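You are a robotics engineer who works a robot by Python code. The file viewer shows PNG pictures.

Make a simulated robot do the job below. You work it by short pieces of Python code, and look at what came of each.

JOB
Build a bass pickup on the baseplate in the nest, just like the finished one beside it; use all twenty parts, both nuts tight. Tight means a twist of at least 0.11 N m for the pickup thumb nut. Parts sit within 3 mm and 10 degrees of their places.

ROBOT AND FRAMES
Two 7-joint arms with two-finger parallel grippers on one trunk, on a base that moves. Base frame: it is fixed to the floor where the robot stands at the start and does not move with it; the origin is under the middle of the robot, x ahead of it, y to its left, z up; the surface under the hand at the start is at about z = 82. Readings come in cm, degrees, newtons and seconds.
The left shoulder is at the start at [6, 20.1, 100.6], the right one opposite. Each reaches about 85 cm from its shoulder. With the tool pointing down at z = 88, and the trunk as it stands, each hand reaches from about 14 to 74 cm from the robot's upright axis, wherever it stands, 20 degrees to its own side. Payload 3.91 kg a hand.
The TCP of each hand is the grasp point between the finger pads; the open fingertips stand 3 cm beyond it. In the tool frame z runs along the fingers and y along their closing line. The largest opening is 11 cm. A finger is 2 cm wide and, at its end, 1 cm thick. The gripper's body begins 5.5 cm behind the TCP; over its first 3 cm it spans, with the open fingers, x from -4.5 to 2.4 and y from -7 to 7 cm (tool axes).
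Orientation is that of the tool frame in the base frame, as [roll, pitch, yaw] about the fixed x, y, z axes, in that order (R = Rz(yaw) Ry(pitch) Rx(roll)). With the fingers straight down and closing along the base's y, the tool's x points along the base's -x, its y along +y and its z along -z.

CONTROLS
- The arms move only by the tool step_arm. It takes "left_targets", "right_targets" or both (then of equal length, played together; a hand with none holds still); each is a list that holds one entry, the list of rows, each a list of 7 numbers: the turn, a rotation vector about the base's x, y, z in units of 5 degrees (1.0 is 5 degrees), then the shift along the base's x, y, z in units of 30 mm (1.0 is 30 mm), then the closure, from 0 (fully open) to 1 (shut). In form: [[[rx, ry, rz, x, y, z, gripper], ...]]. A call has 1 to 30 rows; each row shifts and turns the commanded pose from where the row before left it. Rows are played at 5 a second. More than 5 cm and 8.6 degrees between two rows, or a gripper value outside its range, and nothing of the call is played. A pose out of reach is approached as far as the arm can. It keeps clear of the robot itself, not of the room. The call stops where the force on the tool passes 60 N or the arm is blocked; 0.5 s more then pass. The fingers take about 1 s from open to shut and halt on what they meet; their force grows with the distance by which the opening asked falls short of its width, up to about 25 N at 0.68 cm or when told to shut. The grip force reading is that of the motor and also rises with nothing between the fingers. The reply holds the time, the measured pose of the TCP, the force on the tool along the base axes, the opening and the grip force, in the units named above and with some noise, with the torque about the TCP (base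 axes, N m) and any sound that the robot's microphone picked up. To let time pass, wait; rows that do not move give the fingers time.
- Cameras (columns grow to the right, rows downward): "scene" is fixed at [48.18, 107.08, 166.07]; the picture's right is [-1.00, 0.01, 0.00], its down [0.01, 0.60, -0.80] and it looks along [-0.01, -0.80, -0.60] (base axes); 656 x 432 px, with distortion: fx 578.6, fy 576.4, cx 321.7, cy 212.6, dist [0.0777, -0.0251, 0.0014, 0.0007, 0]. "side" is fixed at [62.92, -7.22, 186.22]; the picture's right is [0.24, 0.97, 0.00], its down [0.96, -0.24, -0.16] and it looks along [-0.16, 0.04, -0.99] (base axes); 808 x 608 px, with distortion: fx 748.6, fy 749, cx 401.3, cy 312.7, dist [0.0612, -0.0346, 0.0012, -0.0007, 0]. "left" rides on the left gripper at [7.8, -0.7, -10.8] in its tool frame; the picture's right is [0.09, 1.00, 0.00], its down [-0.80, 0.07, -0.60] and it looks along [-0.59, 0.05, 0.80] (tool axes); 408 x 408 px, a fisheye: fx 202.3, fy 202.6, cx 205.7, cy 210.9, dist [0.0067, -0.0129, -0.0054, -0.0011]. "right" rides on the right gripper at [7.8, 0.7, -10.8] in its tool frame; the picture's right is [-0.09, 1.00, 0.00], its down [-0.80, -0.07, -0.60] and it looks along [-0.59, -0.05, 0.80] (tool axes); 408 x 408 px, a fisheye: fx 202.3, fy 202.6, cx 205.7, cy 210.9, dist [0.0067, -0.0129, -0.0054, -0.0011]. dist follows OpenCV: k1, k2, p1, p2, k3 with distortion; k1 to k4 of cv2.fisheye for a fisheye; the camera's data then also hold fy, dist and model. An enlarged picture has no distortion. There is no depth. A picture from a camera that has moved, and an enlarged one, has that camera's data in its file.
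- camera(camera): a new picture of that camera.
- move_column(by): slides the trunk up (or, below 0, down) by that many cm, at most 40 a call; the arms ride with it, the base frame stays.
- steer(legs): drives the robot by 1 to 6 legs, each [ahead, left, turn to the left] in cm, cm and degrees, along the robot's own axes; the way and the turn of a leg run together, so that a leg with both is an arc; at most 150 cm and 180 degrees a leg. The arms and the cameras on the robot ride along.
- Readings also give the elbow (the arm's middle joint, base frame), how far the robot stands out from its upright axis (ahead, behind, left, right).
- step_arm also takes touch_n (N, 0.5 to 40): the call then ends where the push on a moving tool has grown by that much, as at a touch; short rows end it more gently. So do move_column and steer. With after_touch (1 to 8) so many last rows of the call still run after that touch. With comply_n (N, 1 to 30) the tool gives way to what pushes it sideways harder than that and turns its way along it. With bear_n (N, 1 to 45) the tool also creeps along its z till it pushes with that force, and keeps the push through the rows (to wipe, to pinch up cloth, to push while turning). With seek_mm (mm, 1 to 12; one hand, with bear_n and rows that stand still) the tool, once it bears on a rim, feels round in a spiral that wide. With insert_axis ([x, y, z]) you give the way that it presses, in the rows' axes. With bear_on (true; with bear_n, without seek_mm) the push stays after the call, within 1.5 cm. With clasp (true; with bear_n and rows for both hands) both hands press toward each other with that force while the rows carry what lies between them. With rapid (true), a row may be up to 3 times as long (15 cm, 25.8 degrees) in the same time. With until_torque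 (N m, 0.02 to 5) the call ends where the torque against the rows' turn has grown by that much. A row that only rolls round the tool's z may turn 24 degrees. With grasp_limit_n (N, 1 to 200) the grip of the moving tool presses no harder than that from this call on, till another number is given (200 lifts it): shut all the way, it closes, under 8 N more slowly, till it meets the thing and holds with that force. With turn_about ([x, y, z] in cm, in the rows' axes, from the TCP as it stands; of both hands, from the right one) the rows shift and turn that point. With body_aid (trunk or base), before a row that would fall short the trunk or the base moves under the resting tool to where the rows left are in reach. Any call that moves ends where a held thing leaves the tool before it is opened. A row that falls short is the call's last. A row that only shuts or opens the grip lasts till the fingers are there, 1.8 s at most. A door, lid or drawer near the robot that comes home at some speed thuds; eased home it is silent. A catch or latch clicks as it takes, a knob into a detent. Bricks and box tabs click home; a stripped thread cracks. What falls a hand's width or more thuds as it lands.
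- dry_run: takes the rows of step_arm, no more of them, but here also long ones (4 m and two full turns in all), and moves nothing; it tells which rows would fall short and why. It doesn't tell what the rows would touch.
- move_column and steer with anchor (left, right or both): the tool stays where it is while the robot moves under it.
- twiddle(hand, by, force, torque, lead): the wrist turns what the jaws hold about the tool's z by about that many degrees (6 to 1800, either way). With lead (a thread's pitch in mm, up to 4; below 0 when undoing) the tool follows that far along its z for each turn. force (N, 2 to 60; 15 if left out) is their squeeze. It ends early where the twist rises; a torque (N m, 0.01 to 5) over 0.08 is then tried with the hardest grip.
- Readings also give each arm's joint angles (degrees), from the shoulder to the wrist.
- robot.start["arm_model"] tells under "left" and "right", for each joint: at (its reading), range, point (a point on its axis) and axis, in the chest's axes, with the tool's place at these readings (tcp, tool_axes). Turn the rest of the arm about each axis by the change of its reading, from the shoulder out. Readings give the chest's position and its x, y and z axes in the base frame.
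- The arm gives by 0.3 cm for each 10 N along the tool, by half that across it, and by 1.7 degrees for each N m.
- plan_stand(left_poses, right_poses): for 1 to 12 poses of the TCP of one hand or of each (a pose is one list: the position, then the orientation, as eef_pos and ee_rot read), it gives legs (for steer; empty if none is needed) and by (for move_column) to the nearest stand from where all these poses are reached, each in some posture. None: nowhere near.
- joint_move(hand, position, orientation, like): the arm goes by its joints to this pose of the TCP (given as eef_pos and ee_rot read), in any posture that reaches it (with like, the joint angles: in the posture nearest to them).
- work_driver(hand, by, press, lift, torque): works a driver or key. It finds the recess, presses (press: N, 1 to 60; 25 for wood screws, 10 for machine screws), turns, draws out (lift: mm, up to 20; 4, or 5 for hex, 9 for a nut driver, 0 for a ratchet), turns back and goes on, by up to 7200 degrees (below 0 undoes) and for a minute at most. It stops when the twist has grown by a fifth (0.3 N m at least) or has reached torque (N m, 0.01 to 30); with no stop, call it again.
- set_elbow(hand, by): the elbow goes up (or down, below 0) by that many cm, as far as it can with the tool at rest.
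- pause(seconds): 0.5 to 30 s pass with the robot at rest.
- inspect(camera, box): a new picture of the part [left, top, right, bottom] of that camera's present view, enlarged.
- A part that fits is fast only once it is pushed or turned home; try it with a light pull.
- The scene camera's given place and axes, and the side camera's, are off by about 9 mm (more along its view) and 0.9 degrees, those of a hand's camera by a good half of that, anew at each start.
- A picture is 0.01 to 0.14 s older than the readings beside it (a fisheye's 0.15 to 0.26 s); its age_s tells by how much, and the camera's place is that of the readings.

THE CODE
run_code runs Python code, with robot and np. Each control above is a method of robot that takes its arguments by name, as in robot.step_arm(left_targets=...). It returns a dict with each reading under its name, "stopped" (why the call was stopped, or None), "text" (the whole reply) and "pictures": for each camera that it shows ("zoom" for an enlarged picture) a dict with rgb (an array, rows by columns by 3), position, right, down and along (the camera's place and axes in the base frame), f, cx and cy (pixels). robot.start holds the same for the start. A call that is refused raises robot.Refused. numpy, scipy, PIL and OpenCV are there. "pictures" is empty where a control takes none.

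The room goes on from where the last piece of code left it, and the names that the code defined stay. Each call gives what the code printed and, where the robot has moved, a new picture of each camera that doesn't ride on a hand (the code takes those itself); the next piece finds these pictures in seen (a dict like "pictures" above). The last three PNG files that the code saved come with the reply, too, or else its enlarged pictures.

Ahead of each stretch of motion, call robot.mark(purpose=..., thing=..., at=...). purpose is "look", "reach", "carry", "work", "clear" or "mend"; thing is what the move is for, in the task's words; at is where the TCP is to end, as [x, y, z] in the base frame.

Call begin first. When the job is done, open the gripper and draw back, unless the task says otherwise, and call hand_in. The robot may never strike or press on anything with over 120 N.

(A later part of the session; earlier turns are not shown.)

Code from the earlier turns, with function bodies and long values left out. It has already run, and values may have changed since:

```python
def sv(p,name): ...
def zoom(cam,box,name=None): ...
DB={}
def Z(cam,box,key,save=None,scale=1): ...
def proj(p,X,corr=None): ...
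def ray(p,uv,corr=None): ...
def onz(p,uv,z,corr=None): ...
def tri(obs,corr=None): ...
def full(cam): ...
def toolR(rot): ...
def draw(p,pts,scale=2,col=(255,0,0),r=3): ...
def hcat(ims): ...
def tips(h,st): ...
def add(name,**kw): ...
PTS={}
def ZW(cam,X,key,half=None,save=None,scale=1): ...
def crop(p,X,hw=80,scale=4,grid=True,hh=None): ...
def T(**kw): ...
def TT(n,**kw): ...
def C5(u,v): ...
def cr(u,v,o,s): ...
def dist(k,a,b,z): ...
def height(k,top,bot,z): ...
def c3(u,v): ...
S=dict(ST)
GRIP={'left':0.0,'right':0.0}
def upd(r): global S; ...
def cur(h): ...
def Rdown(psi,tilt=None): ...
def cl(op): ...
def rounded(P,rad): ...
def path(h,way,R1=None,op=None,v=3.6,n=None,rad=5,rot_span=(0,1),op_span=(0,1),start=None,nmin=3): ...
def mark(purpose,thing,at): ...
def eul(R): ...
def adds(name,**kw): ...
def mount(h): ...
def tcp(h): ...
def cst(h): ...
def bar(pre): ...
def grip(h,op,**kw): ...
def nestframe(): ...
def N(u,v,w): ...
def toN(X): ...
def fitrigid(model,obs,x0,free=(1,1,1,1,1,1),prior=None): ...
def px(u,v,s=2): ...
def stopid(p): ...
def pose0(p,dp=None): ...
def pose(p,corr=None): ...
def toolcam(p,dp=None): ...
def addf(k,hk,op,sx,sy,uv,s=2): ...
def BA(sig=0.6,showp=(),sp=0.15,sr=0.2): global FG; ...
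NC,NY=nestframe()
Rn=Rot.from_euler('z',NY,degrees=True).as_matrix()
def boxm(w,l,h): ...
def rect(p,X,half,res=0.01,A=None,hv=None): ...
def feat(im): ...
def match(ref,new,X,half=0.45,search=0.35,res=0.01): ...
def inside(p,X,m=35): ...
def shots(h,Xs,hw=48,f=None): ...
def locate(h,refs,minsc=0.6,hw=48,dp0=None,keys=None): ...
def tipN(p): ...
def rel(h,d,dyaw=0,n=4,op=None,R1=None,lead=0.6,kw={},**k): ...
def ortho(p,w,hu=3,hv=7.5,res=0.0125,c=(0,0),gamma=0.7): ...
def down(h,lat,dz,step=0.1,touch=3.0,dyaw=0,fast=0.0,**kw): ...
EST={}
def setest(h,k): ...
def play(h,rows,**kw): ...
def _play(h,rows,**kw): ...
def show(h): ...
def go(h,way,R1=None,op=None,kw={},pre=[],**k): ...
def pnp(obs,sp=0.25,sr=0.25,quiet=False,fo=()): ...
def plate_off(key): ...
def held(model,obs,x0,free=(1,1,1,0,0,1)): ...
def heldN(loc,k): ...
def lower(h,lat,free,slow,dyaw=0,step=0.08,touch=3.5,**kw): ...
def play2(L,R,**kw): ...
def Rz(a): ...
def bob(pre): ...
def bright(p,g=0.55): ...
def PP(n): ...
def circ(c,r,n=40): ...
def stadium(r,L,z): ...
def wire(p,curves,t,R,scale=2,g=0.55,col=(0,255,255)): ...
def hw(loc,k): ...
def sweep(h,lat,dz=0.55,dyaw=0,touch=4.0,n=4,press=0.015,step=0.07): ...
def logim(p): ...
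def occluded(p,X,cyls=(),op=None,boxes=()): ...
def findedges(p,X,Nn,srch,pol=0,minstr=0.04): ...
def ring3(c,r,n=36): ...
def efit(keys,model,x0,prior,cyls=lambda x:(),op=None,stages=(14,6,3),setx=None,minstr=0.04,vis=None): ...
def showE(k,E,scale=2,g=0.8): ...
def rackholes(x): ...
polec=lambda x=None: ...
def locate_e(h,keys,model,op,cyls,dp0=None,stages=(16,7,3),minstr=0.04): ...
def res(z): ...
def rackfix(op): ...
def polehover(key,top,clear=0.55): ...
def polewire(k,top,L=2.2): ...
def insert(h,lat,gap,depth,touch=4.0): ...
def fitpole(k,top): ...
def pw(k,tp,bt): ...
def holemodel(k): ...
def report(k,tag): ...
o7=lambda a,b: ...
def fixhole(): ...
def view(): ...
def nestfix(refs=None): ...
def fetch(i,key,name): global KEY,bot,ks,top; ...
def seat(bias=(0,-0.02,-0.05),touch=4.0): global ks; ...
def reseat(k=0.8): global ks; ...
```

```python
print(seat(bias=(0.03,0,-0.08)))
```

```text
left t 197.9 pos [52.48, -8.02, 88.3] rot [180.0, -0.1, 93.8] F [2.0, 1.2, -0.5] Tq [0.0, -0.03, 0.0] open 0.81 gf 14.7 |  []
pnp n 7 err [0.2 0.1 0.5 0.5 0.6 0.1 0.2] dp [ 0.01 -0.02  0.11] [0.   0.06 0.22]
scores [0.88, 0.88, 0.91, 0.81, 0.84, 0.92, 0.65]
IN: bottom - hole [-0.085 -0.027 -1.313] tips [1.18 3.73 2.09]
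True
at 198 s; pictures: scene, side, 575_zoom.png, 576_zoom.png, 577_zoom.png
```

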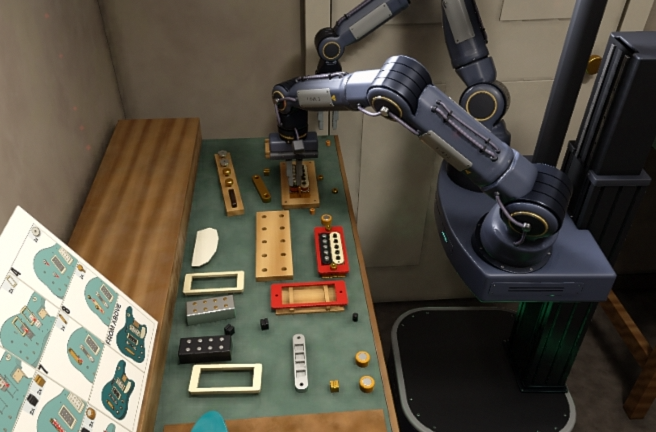

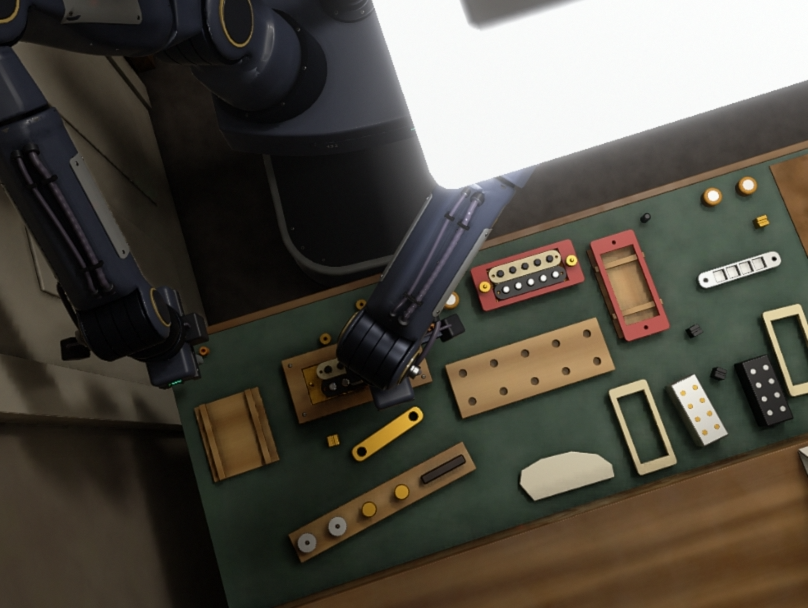

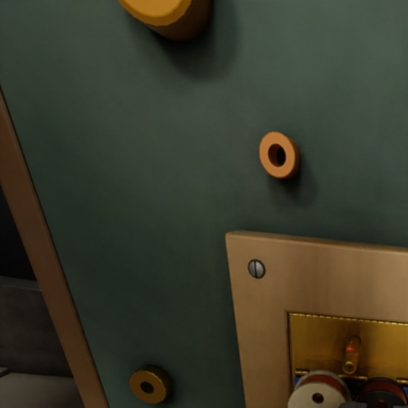

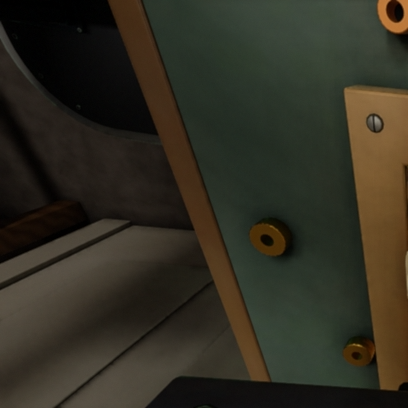

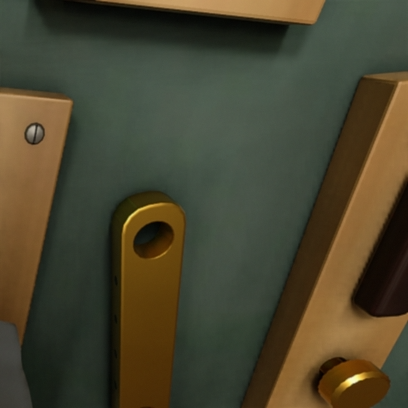

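```python
p=EST['left'].copy()
mark('clear','pole piece',p+[0,0,2])
play('left',[[0,0,0,0,0,0.0,cl(1.45)]]*2)
rc=(PTS['H1']+PTS['H2'])/2; d=PTS['H2']-PTS['H1']; ry=np.degrees(np.arctan2(d[1],d[0])); print(rc,ry,np.linalg.norm(d))
hv=rc+[0,0,1.6+3]; zt=NC[2]+4.6+3
mark('reach','mounting ring',rc+[0,0,2.6])
go('left',[[p[0],p[1],zt],[hv[0],hv[1],zt],hv],Rdown(180+ry),op=8.0,op_span=(0.25,0.7),rot_span=(0.2,0.92),rad=2.5,v=3.6)
ZW('side',NC,'S20'); ortho(DB['S20'],2.3,res=0.0125).save('b.png'); print(plate_off('S20')[:2])
ZW('scene',N(0,0,1.5),'C22')
a=Z('right',[130,100,260,230],'R17_a')
hcat([draw(a,[PTS[k] for k in('V1','rail1','S1','S3','N1')]),crop(DB['C22'],N(0,0,1.5),125,3)]).save('a.png')
```

```text
left t 199.3 pos [52.47, -8.0, 88.33] rot [-179.9, -0.2, 93.8] F [0.29, 0.16, 0.23] Tq [0.02, 0.0, 0.03] open 1.42 gf 0.1 |  []
[48.93534434 27.50559514 83.92414274] 3.6404178043593958 12.542452681562786
left t 204.0 pos [49.1, 27.48, 88.31] rot [-179.9, -0.2, -176.6] F [0.5, -0.3, -0.1] Tq [0.0, 0.01, -0.01] open 8.04 gf 0.1 |  []
[[0.033 0.02  0.985]
 [0.01  0.031 0.989]]
crop origin 203 96 scale 3
at 204 s; pictures: scene, side, b.png, a.png
```

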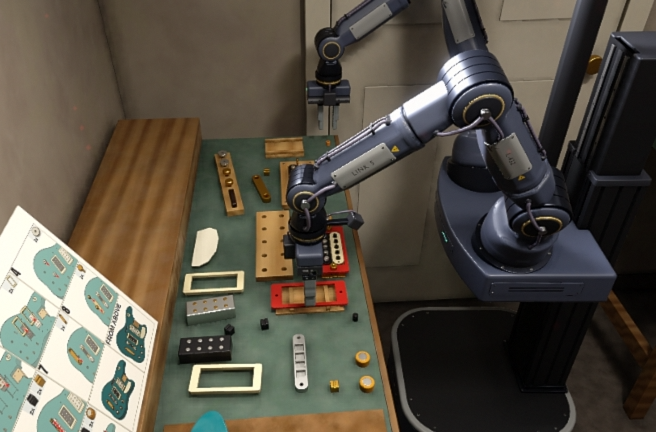

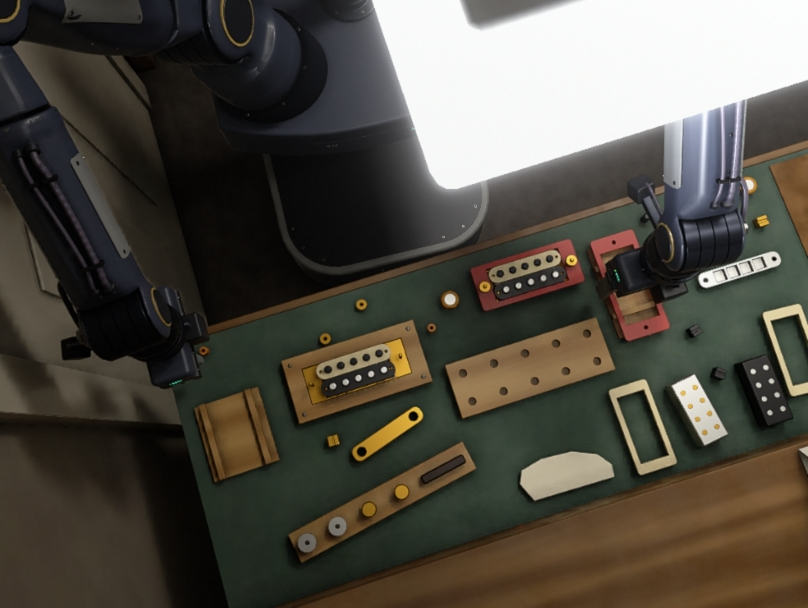

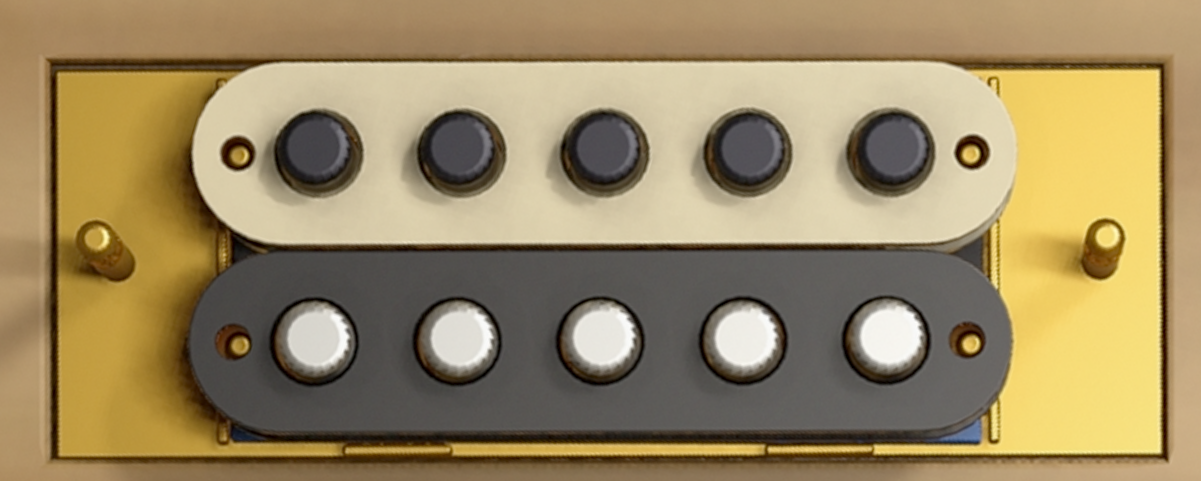

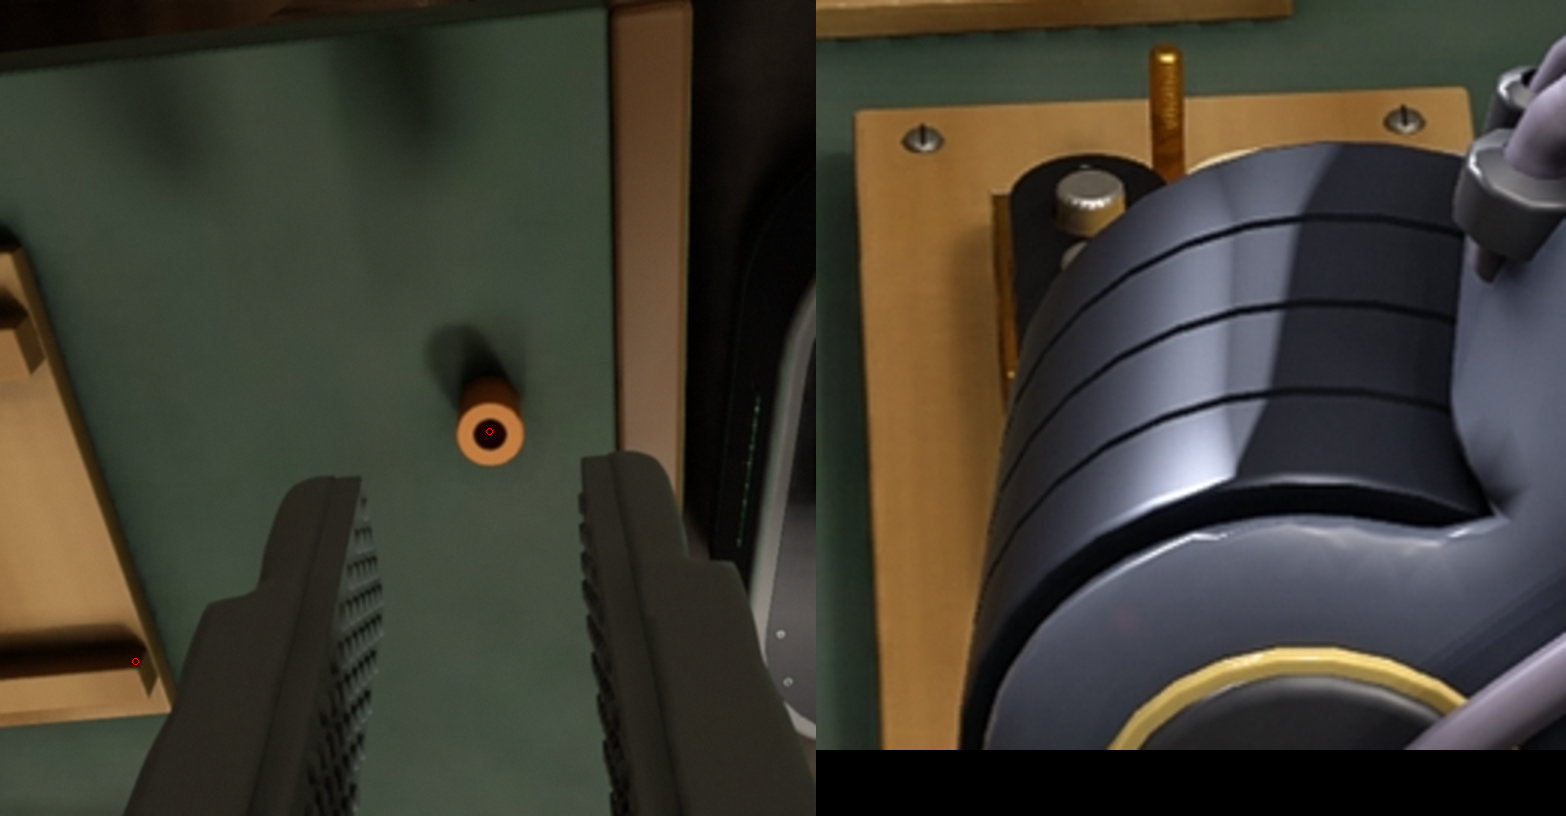

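```python
PO=np.array([0.021,0.026,0])
PTS['rf']=T(S_bars=(822,15,1.5),R0_bars=(890,233,3),C_bars=(902,560,2))[0]
PTS['railA']=T(S_bars=(345,164,1.5),R0_bars=(362,345,3))[0]
pnp([(PTS['V1'],'R17_a',px(490,434)),(PTS['rail1'],'R17_a',px(134,668)),(PTS['rf'],'R17_a',px(169,711))])
def topfit(keys,c0,ro,ri,op=None,rfree=False,pol=(-1,1)):
    M=lambda x:[(*ring3(x[:3],x[3],48),0),(*ring3(x[:3],x[4],24),pol[1])]
    x,info,E=efit(keys,M,[*c0,ro,ri],[.2,.2,.3,.03 if rfree else 1e-4,.03 if rfree else 1e-4],op=op,stages=(7,3,2)); return x,info,E
for ks_,c in((['R1_c'],PTS['V1']),(['L3_f'],PTS['V2'])):
    x,info,E=efit(ks_,lambda x:[(*ring3([x[0],x[1],c[2]],x[2],48),0),(*ring3([x[0],x[1],c[2]],x[3],24),1)],[c[0],c[1],.555,.275],[.1,.1,.05,.05],stages=(5,3,2)); print(ks_,(x-[c[0],c[1],0,0]).round(3),info)
Z('right',[180,135,248,203],'R17_p')
x,info,E=efit(['R17_p'],lambda x:[(*ring3([x[0],x[1],PTS['V1'][2]],x[2],48),0),(*ring3([x[0],x[1],PTS['V1'][2]],x[3],24),1)],[*PTS['V1'][:2],.555,.275],[.1,.1,.05,.05],stages=(5,3,2)); print((x-[*PTS['V1'][:2],0,0]).round(3),info)
print(setest('right','R17_a')-PTS['V1'])
g=PTS['V1']+Rn@[0,-0.3,-0.78+3]
mark('reach','spacer sleeve',g)
d=g-EST['right']; rel('right',d*[0.9,0.9,1],n=6,lead=0.5,op=2.2)
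a=Z('right',[130,100,260,230],'R18_a');Z('right',[175,145,243,213],'R18_p')
hcat([draw(a,[PTS[k] for k in('V1','rail1','rf')]),draw(DB['R18_p'],[PTS['V1']])]).save('a.png')
```

```text
pnp n 3 err [0.1 1.3 1. ] dp [ 0.04  0.02 -0.08] [ 0.   -0.01 -0.12]
['R1_c'] [-0.003  0.006  0.54   0.269] {'n': 72, 'inl': 1.0, 'med': 0.17}
['L3_f'] [-0.017 -0.018  0.54   0.262] {'n': 72, 'inl': 1.0, 'med': 0.16}
[-0.003  0.011  0.533  0.268] {'n': 72, 'inl': 0.96, 'med': 0.23}
[ 0.13705703 -0.30278158  6.98257521]
right t 205.5 pos [43.8, -32.25, 85.48] rot [-180.0, 0.3, -86.3] F [0.5, 0.0, -0.5] Tq [-0.04, 0.01, 0.01] open 2.24 gf 0.0 |  []
at 206 s; pictures: scene, side, a.png
```

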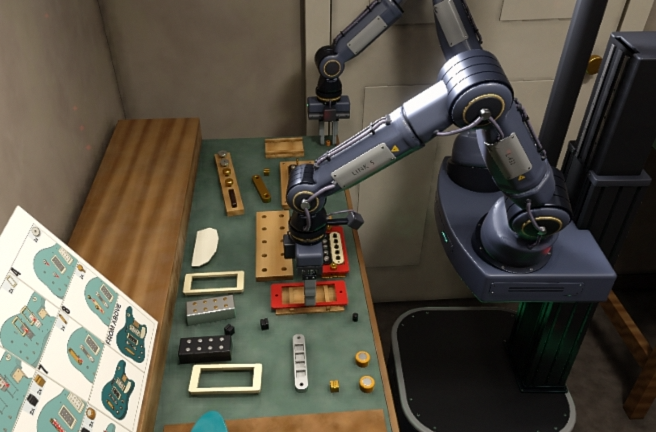

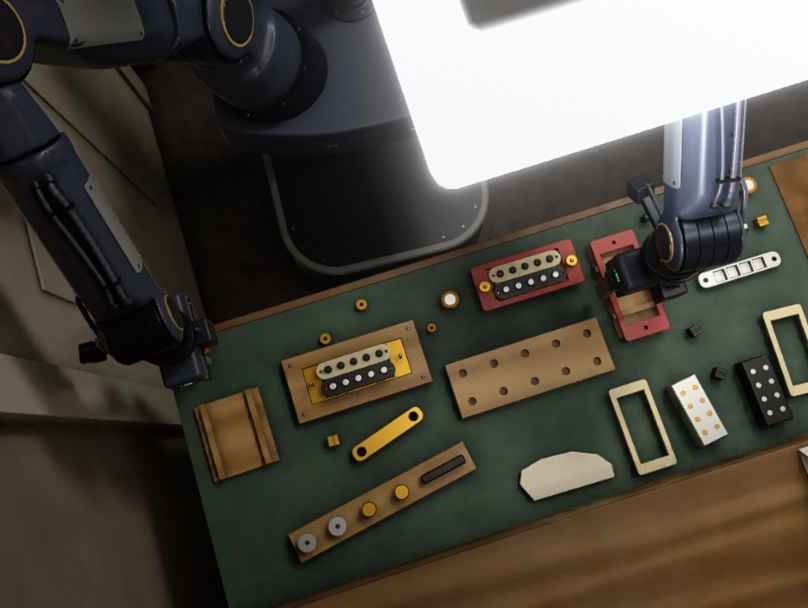

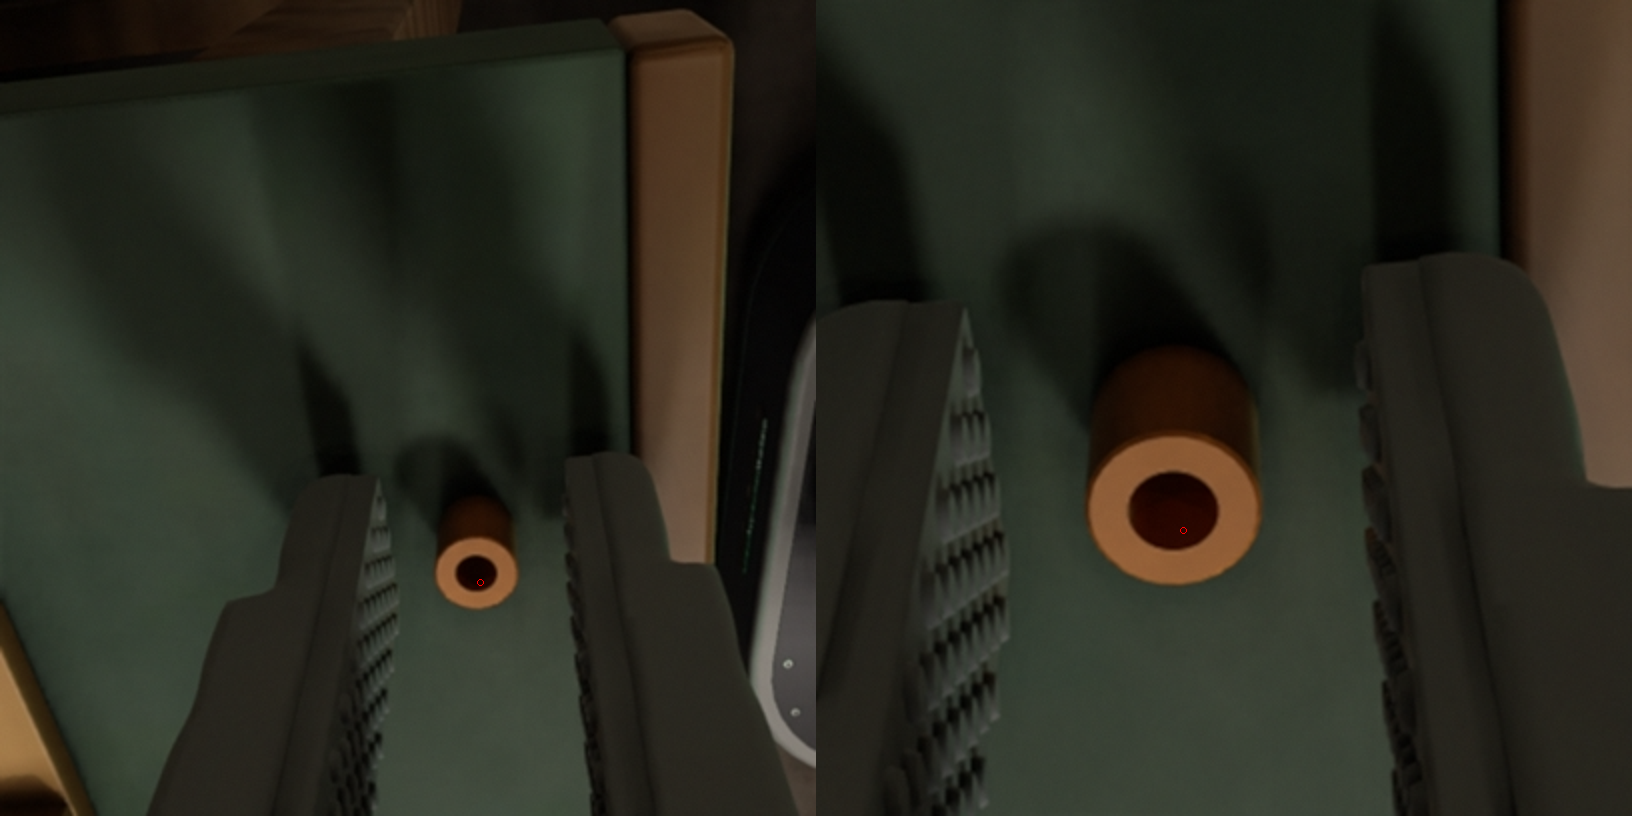

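```python
grip('right',0,grasp_limit_n=15)
Z('right',[175,145,243,213],'R19_p'); ZW('scene',PTS['V1'],'C23'); im=crop(DB['C23'],PTS['V1'],60,7)
hcat([draw(DB['R19_p'],[]),im]).save('a.png')
```

```text
right t 207.0 pos [43.8, -32.31, 85.59] rot [-179.9, 0.3, -86.3] F [-0.09, -0.1, 0.27] Tq [0.03, -0.01, -0.01] open 1.02 gf 13.9 |  []
crop origin 266 161 scale 7
at 207 s; pictures: scene, side, a.png
```

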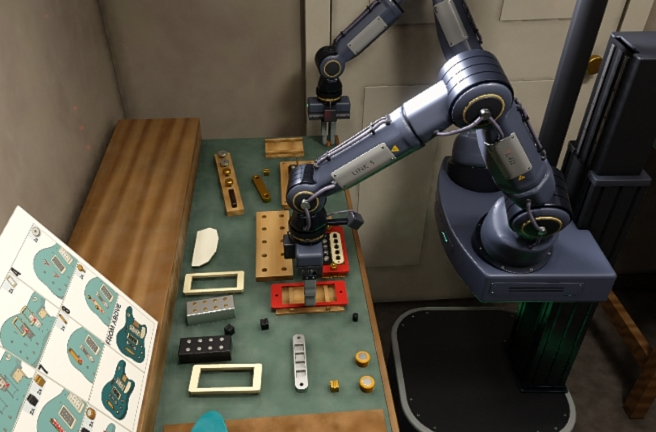

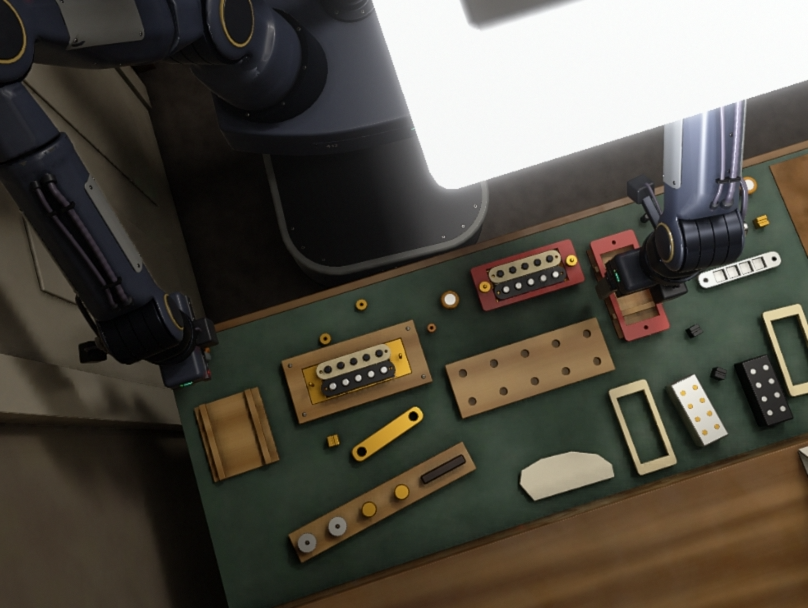

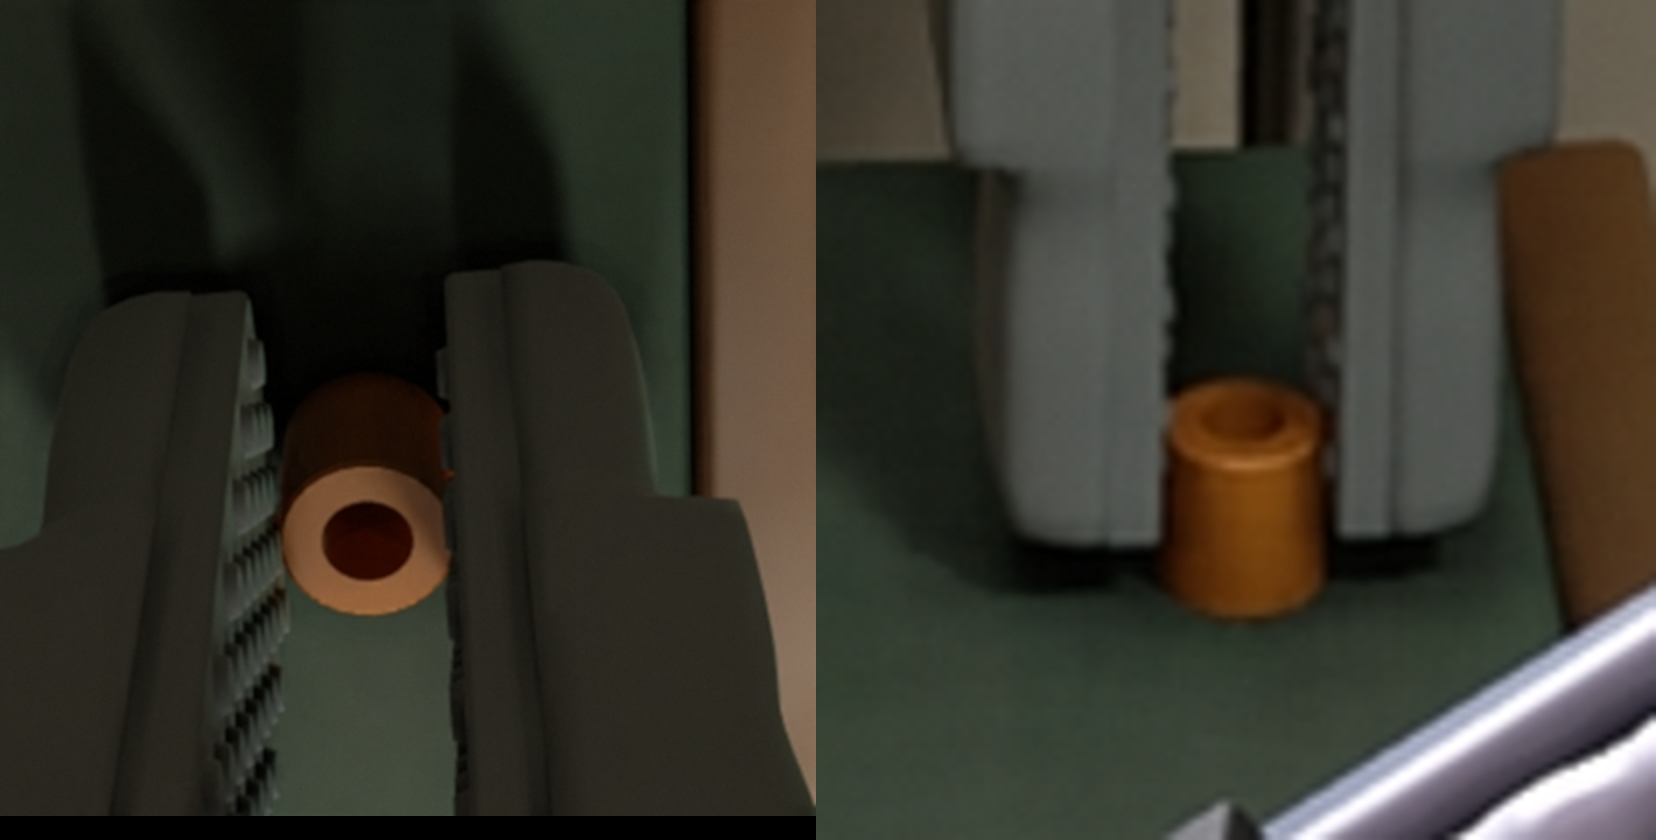

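```python
o=(266,161); X=onz(DB['C23'],cr(429,419,o,7),PTS['V1'][2]); print(X-PTS['V1']); w=1.02/2+FG[2]
pnp([(X,'R19_p',px(368,541))],fo=[((-FG[0],-w,3),'C23',cr(344,548,o,7)),((-FG[0],w,3),'C23',cr(524,539,o,7))])
t,R=toolcam(DB['R19_p']); SV=(X-t)@R; print('sleeve top in tool',SV.round(3))
def ringfit(k,c0,ro,ri):
    t,R=toolcam(DB[k])
    def M(x):
        out=[]
        for r,n,pol in((ro,48,0),(ri,24,1)):
            P_,Nn=ring3(x,r,n); out.append((t+P_@R.T,Nn@R.T,pol))
        return out
    x,info,E=efit([k],M,c0,[.2,.1,.3],op=S[DB[k]['cam']+'_opening']+0.2,stages=(7,3,2)); return x,info
print('by size',ringfit('R19_p',SV,0.54,0.269))
setest('right','R19_p'); p=EST['right'].copy()
STT=2.8
Rt=Rdown(270+NY); stud=PP('stA'); stud[2]=NC[2]+STT
hv=stud+[0,0,0.5+1.12]-Rt@SV; zt=hv[2]+1.2
mark('carry','spacer sleeve',hv-[0,0,3.3])
go('right',[[p[0],p[1],zt],[hv[0],hv[1],zt],hv],Rt,rad=2.5,v=3.0)
Z('right',[175,145,243,213],'R20_p'); Z('right',[140,100,280,240],'R20_a')
Q=[PP('stA')]+[PTS[k] for k in('S1','S3','N1','rf','rail1','c1','c3')]
hcat([draw(DB['R20_a'],Q),draw(bright(DB['R20_p'],.7),Q)]).save('a.png')
f=full('left'); print(proj(f,stud)); ZW('left',stud,'Lx'); ZW('scene',stud,'C24')
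hcat([draw(DB['Lx'],[stud],2),crop(DB['C24'],stud,60,6)]).save('b.png')
```

```text
[-0.03908176 -0.01156319  0.        ]
pnp n 1 err [0.1 0.3 0.4] dp [-0.03 -0.01 -0.01] [ 0.01 -0.14  0.03]
sleeve top in tool [-0.429 -0.006  2.377]
by size (array([-0.59978853, -0.02803129,  2.65883896]), {'n': 54, 'inl': 0.93, 'med': 0.34})
right t 209.5 pos [52.01, -18.4, 89.92] rot [-180.0, 0.4, -86.5] F [-0.9, 0.0, 0.9] Tq [-0.01, -0.01, -0.02] open 1.02 gf 14.1 |  []
[-40.39971305 184.00450857]
crop origin 269 156 scale 6
at 210 s; pictures: scene, side, a.png, b.png
```

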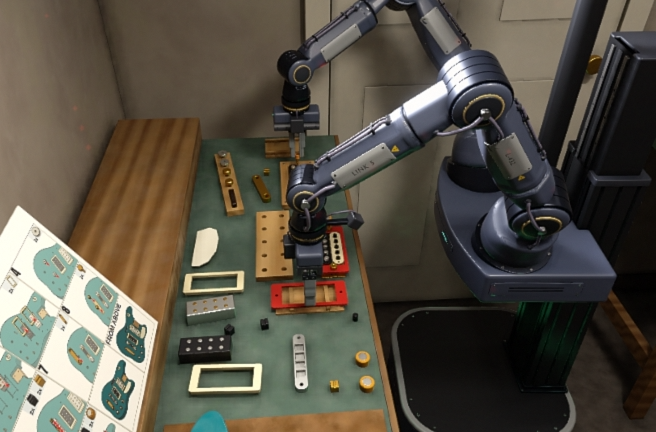

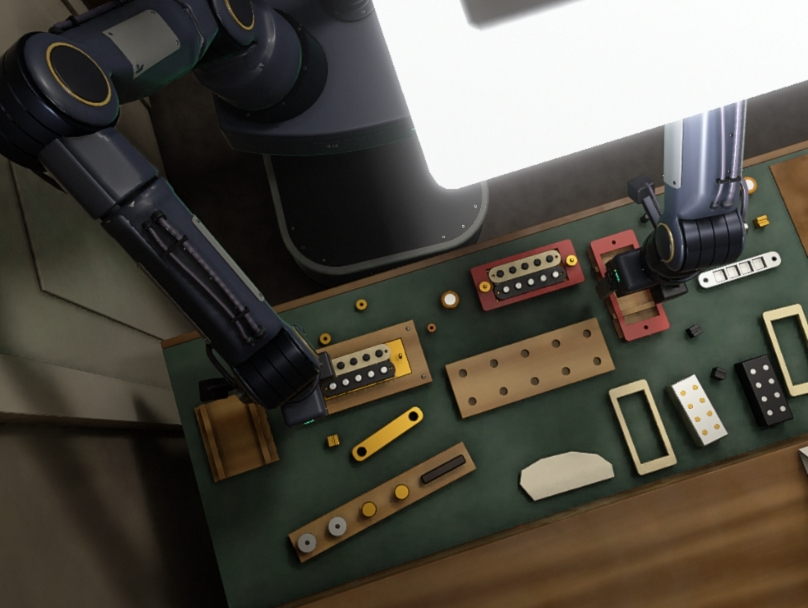

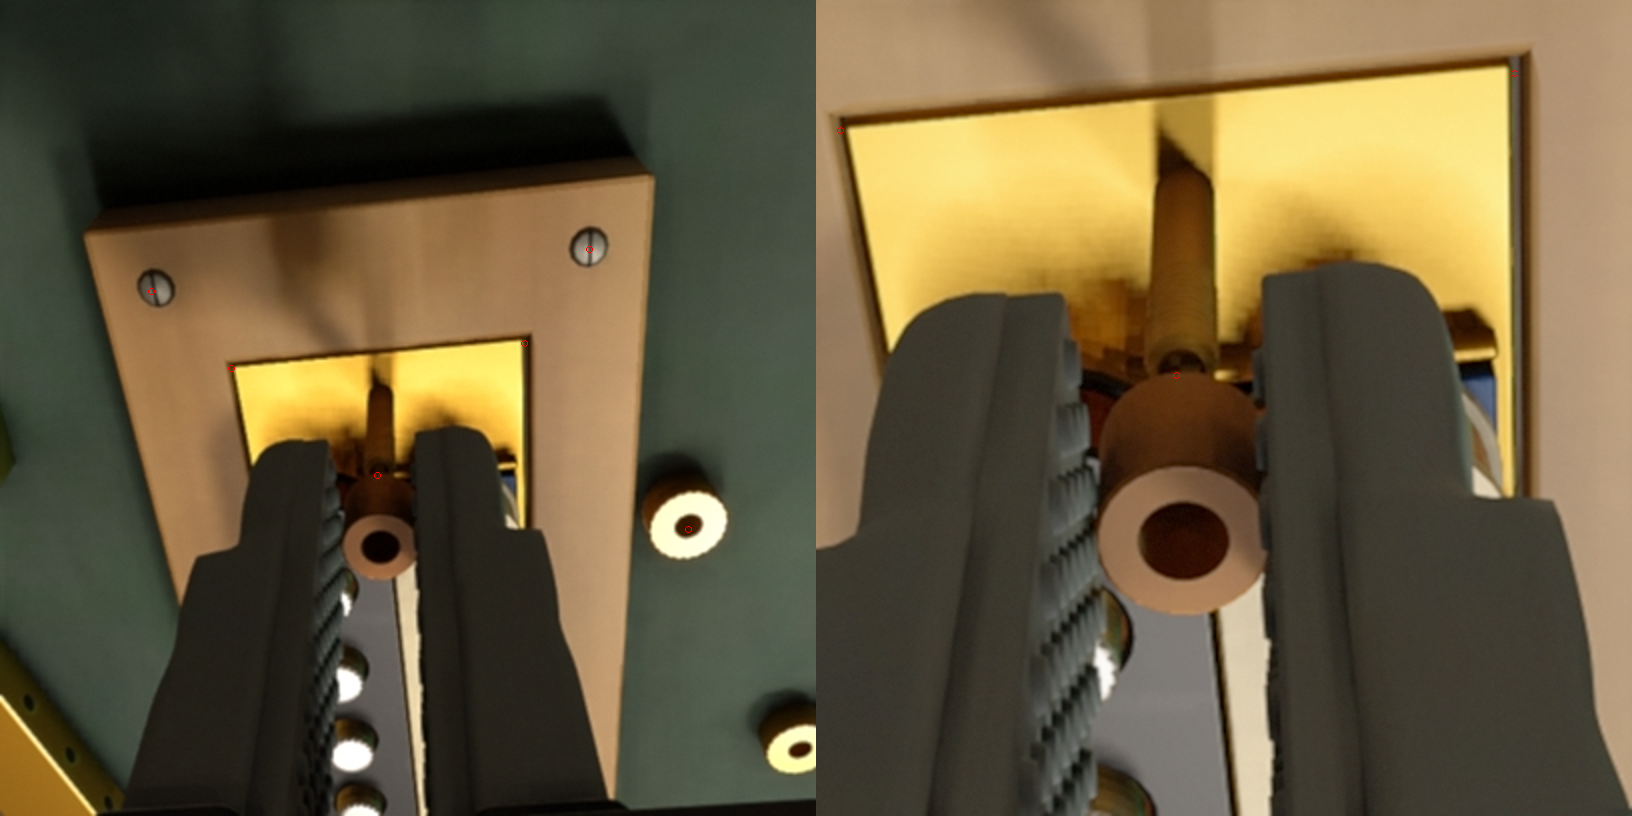

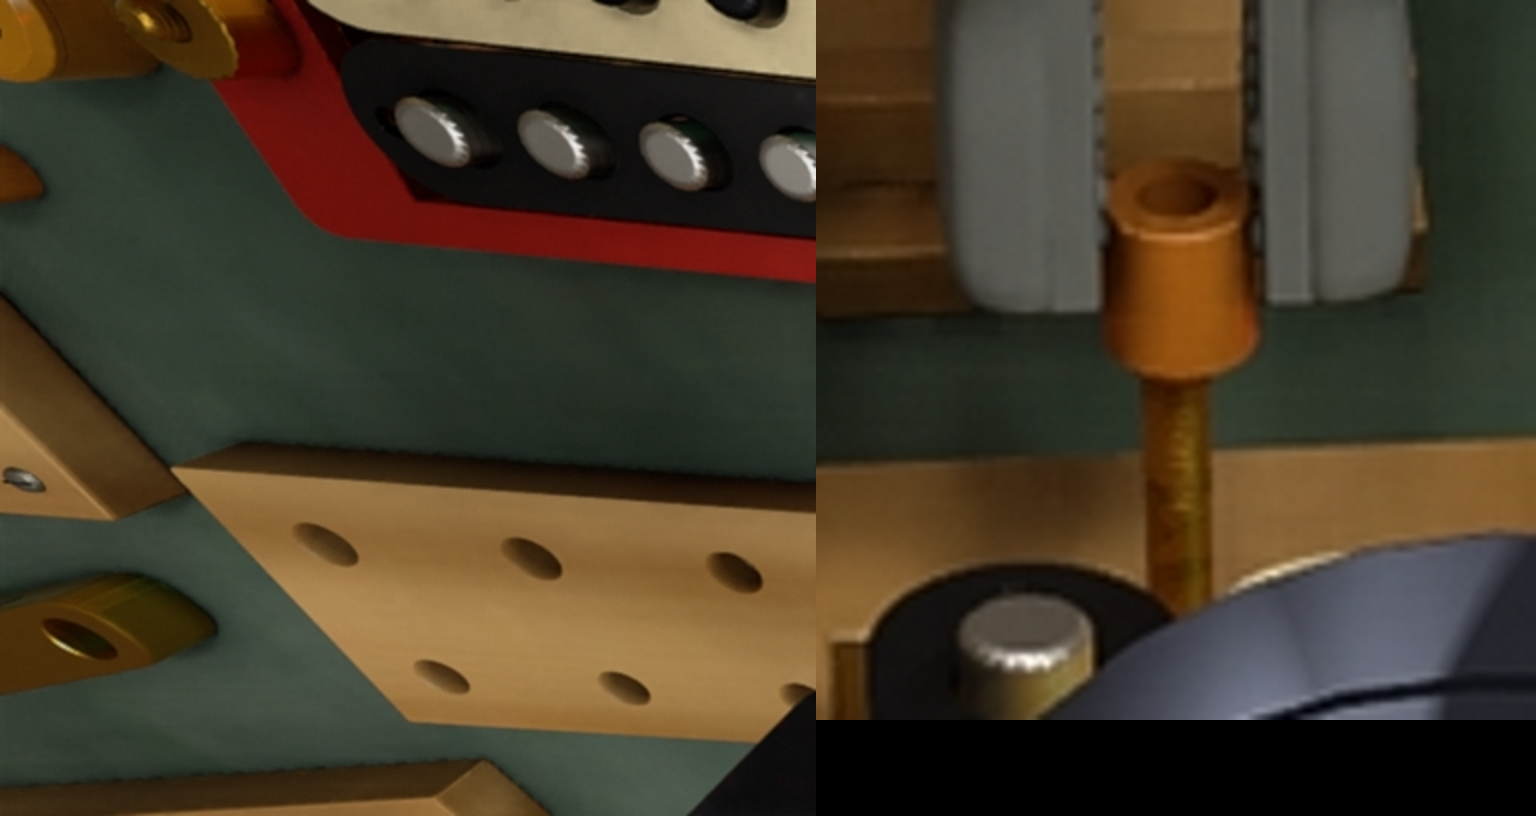

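```python
o=(269,156)
pnp([(PTS['S3'],'R20_a',px(156,288)),(PTS['S1'],'R20_a',px(589,247)),(PTS['N1'],'R20_a',px(688,525)),(PTS['N2'],'R20_a',px(800,749)),(stud,'R20_p',px(365,366))])
X,r_=tri([(DB['R20_p'],px(368,541)),(DB['C24'],cr(362,196,o,6))]); t,R=toolcam(DB['R20_p']); print('tri',((X-stud)@Rn).round(3),r_,'in tool',((X-t)@R).round(3),'by grip',((t+R@SV-stud)@Rn).round(3),eul(R))
print('stud in scene',(proj(DB['C24'],stud-[0,0,.5])-o+0.5)*6-0.5)
SV=((X-t)@R+SV)/2
def over(k,loc,tg,L):
    t,R=toolcam(DB[k]); return ((t+R@(loc+[0,0,L]))-tg)@Rn
e=over('R20_p',SV,stud,1.12); print(e.round(3))
def slide_on(h,e,depth,touch=4.0,k=0.75,end=0.3):
    g=GRIP[h]; lat=Rn@[-k*e[0],-k*e[1],0]; f=max(e[2]-0.12,0.03)
    rows=[[0,0,0,lat[0]/3*0.65,lat[1]/3*0.65,-f*0.4/3,g],[0,0,0,lat[0]/3*0.35,lat[1]/3*0.35,-f*0.6/3,g]]+[[0,0,0,0,0,-0.11/3,g]]*5
    rest=e[2]+depth-f-0.55-0.25; m=int(np.ceil(rest/0.36)); rows+=[[0,0,0,0,0,-rest/m/3,g]]*m+[[0,0,0,0,0,-(0.25+end)/5/3,g]]*5
    return play(h,rows,touch_n=touch)
slide_on('right',e,2.8)
REF_S=[(PTS['S3'],'R20_a',.45),(PTS['S1'],'R20_a',.45),(PTS['N1'],'R20_a',.5),(N(4.27,-9.27,0),'R20_a',.35),(N(-4.27,-9.27,0),'R20_a',.35)]
ks=locate('right',REF_S,hw=70); print(over(ks[0],SV,stud,1.12).round(3))
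Z('right',[175,145,243,213],'R21_p'); ZW('scene',stud,'C25')
hcat([draw(bright(DB['R21_p'],.7),[stud],1.5),crop(DB['C25'],stud,60,5)]).save('a.png')
```

```text
pnp n 5 err [0.2 0.1 0.1 0.1 0.1] dp [ 0.04 -0.07 -0.05] [ 0.   -0.02  0.18]
tri [-0.009  0.371  1.62 ] [0.015, 0.015] in tool [-4.910e-01  1.000e-03  2.482e+00] by grip [-0.003  0.308  1.725] [-179.8593337     0.5651798   -86.35723368]
stud in scene [362.68341642 422.12494727]
[-0.003  0.351  0.553]
right t 210.7 pos [52.16, -18.74, 89.71] rot [-179.8, 0.3, -86.2] F [0.6, 1.6, 1.2] Tq [0.04, 0.02, 0.01] open 1.02 gf 13.7 | stopped in row 4 (right hand): the force on the tool changed by as much as  []
pnp n 5 err [0.1 0.1 0.1 0.1 0. ] dp [-0.    0.03 -0.02] [-0.11 -0.04 -0.07]
scores [0.98, 0.98, 0.98, 0.98, 0.99]
[ 0.014 -0.055 -0.013]
crop origin 269 156 scale 5
at 211 s; pictures: scene, side, a.png
```

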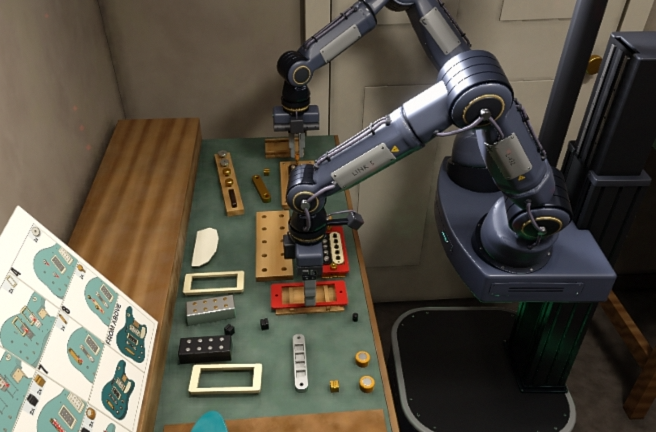

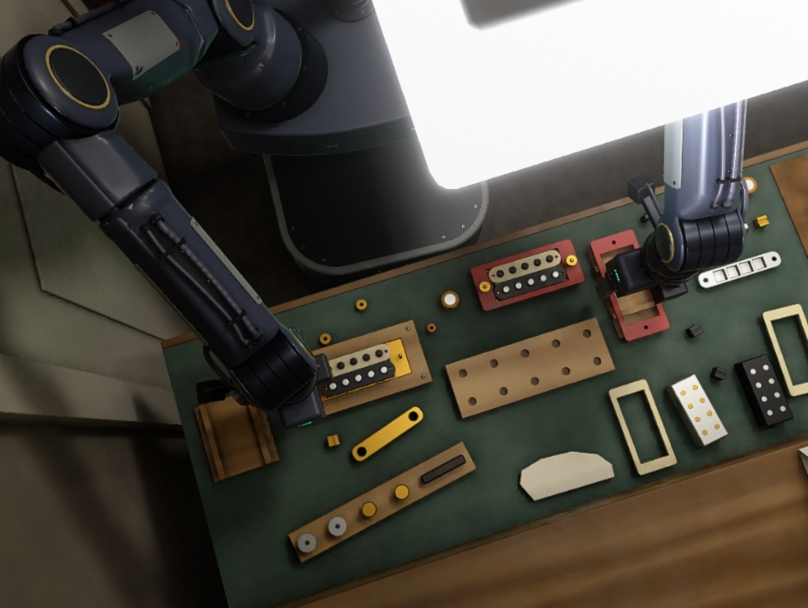

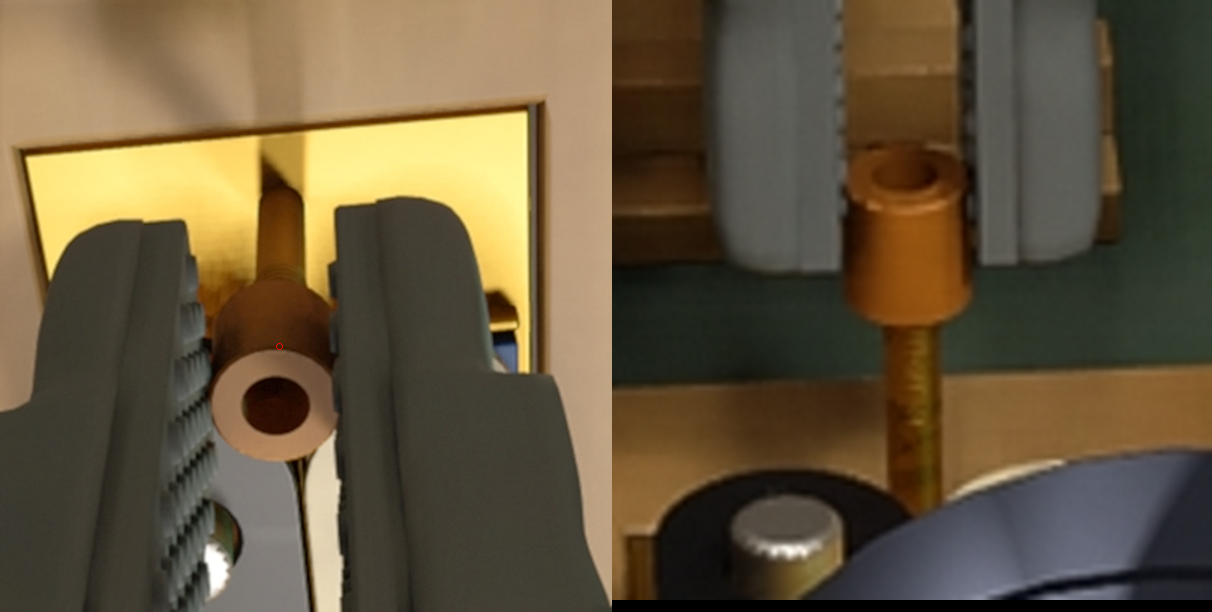

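```python
def sweep_on(h,lat,depth,touch=4.5,n=3,end=0.3):
    g=GRIP[h]; rows=[[0,0,0,lat[0]/3/n,lat[1]/3/n,-0.015/3,g]]*n+[[0,0,0,0,0,-0.1/3,g]]*3
    rest=depth-0.345-0.25; m=int(np.ceil(rest/0.36)); rows+=[[0,0,0,0,0,-rest/m/3,g]]*m+[[0,0,0,0,0,-(0.25+end)/5/3,g]]*5
    return play(h,rows,touch_n=touch)
sweep_on('right',Rn@[-0.02,0.06,0],2.79)
ks=locate('right',REF_S,hw=70); print(over(ks[0],SV,stud,1.12).round(3))
Z('right',[175,135,255,215],'R21_p')
draw(bright(DB['R21_p'],.7),[stud],1.5).save('a.png')
```

```text
right t 212.8 pos [52.16, -18.75, 89.7] rot [-179.9, 0.3, -86.4] F [0.4, 0.0, 0.7] Tq [0.04, 0.02, 0.02] open 1.02 gf 14.2 | stopped in row 8 (right hand): the force on the tool changed by as much as  []
pnp n 5 err [0.1 0.1 0.1 0.1 0.1] dp [-0.01  0.04 -0.04] [-0.09 -0.04 -0.1 ]
scores [0.98, 0.98, 0.98, 0.98, 0.99]
[ 0.018 -0.07  -0.047]
at 213 s; pictures: scene, side, a.png
```

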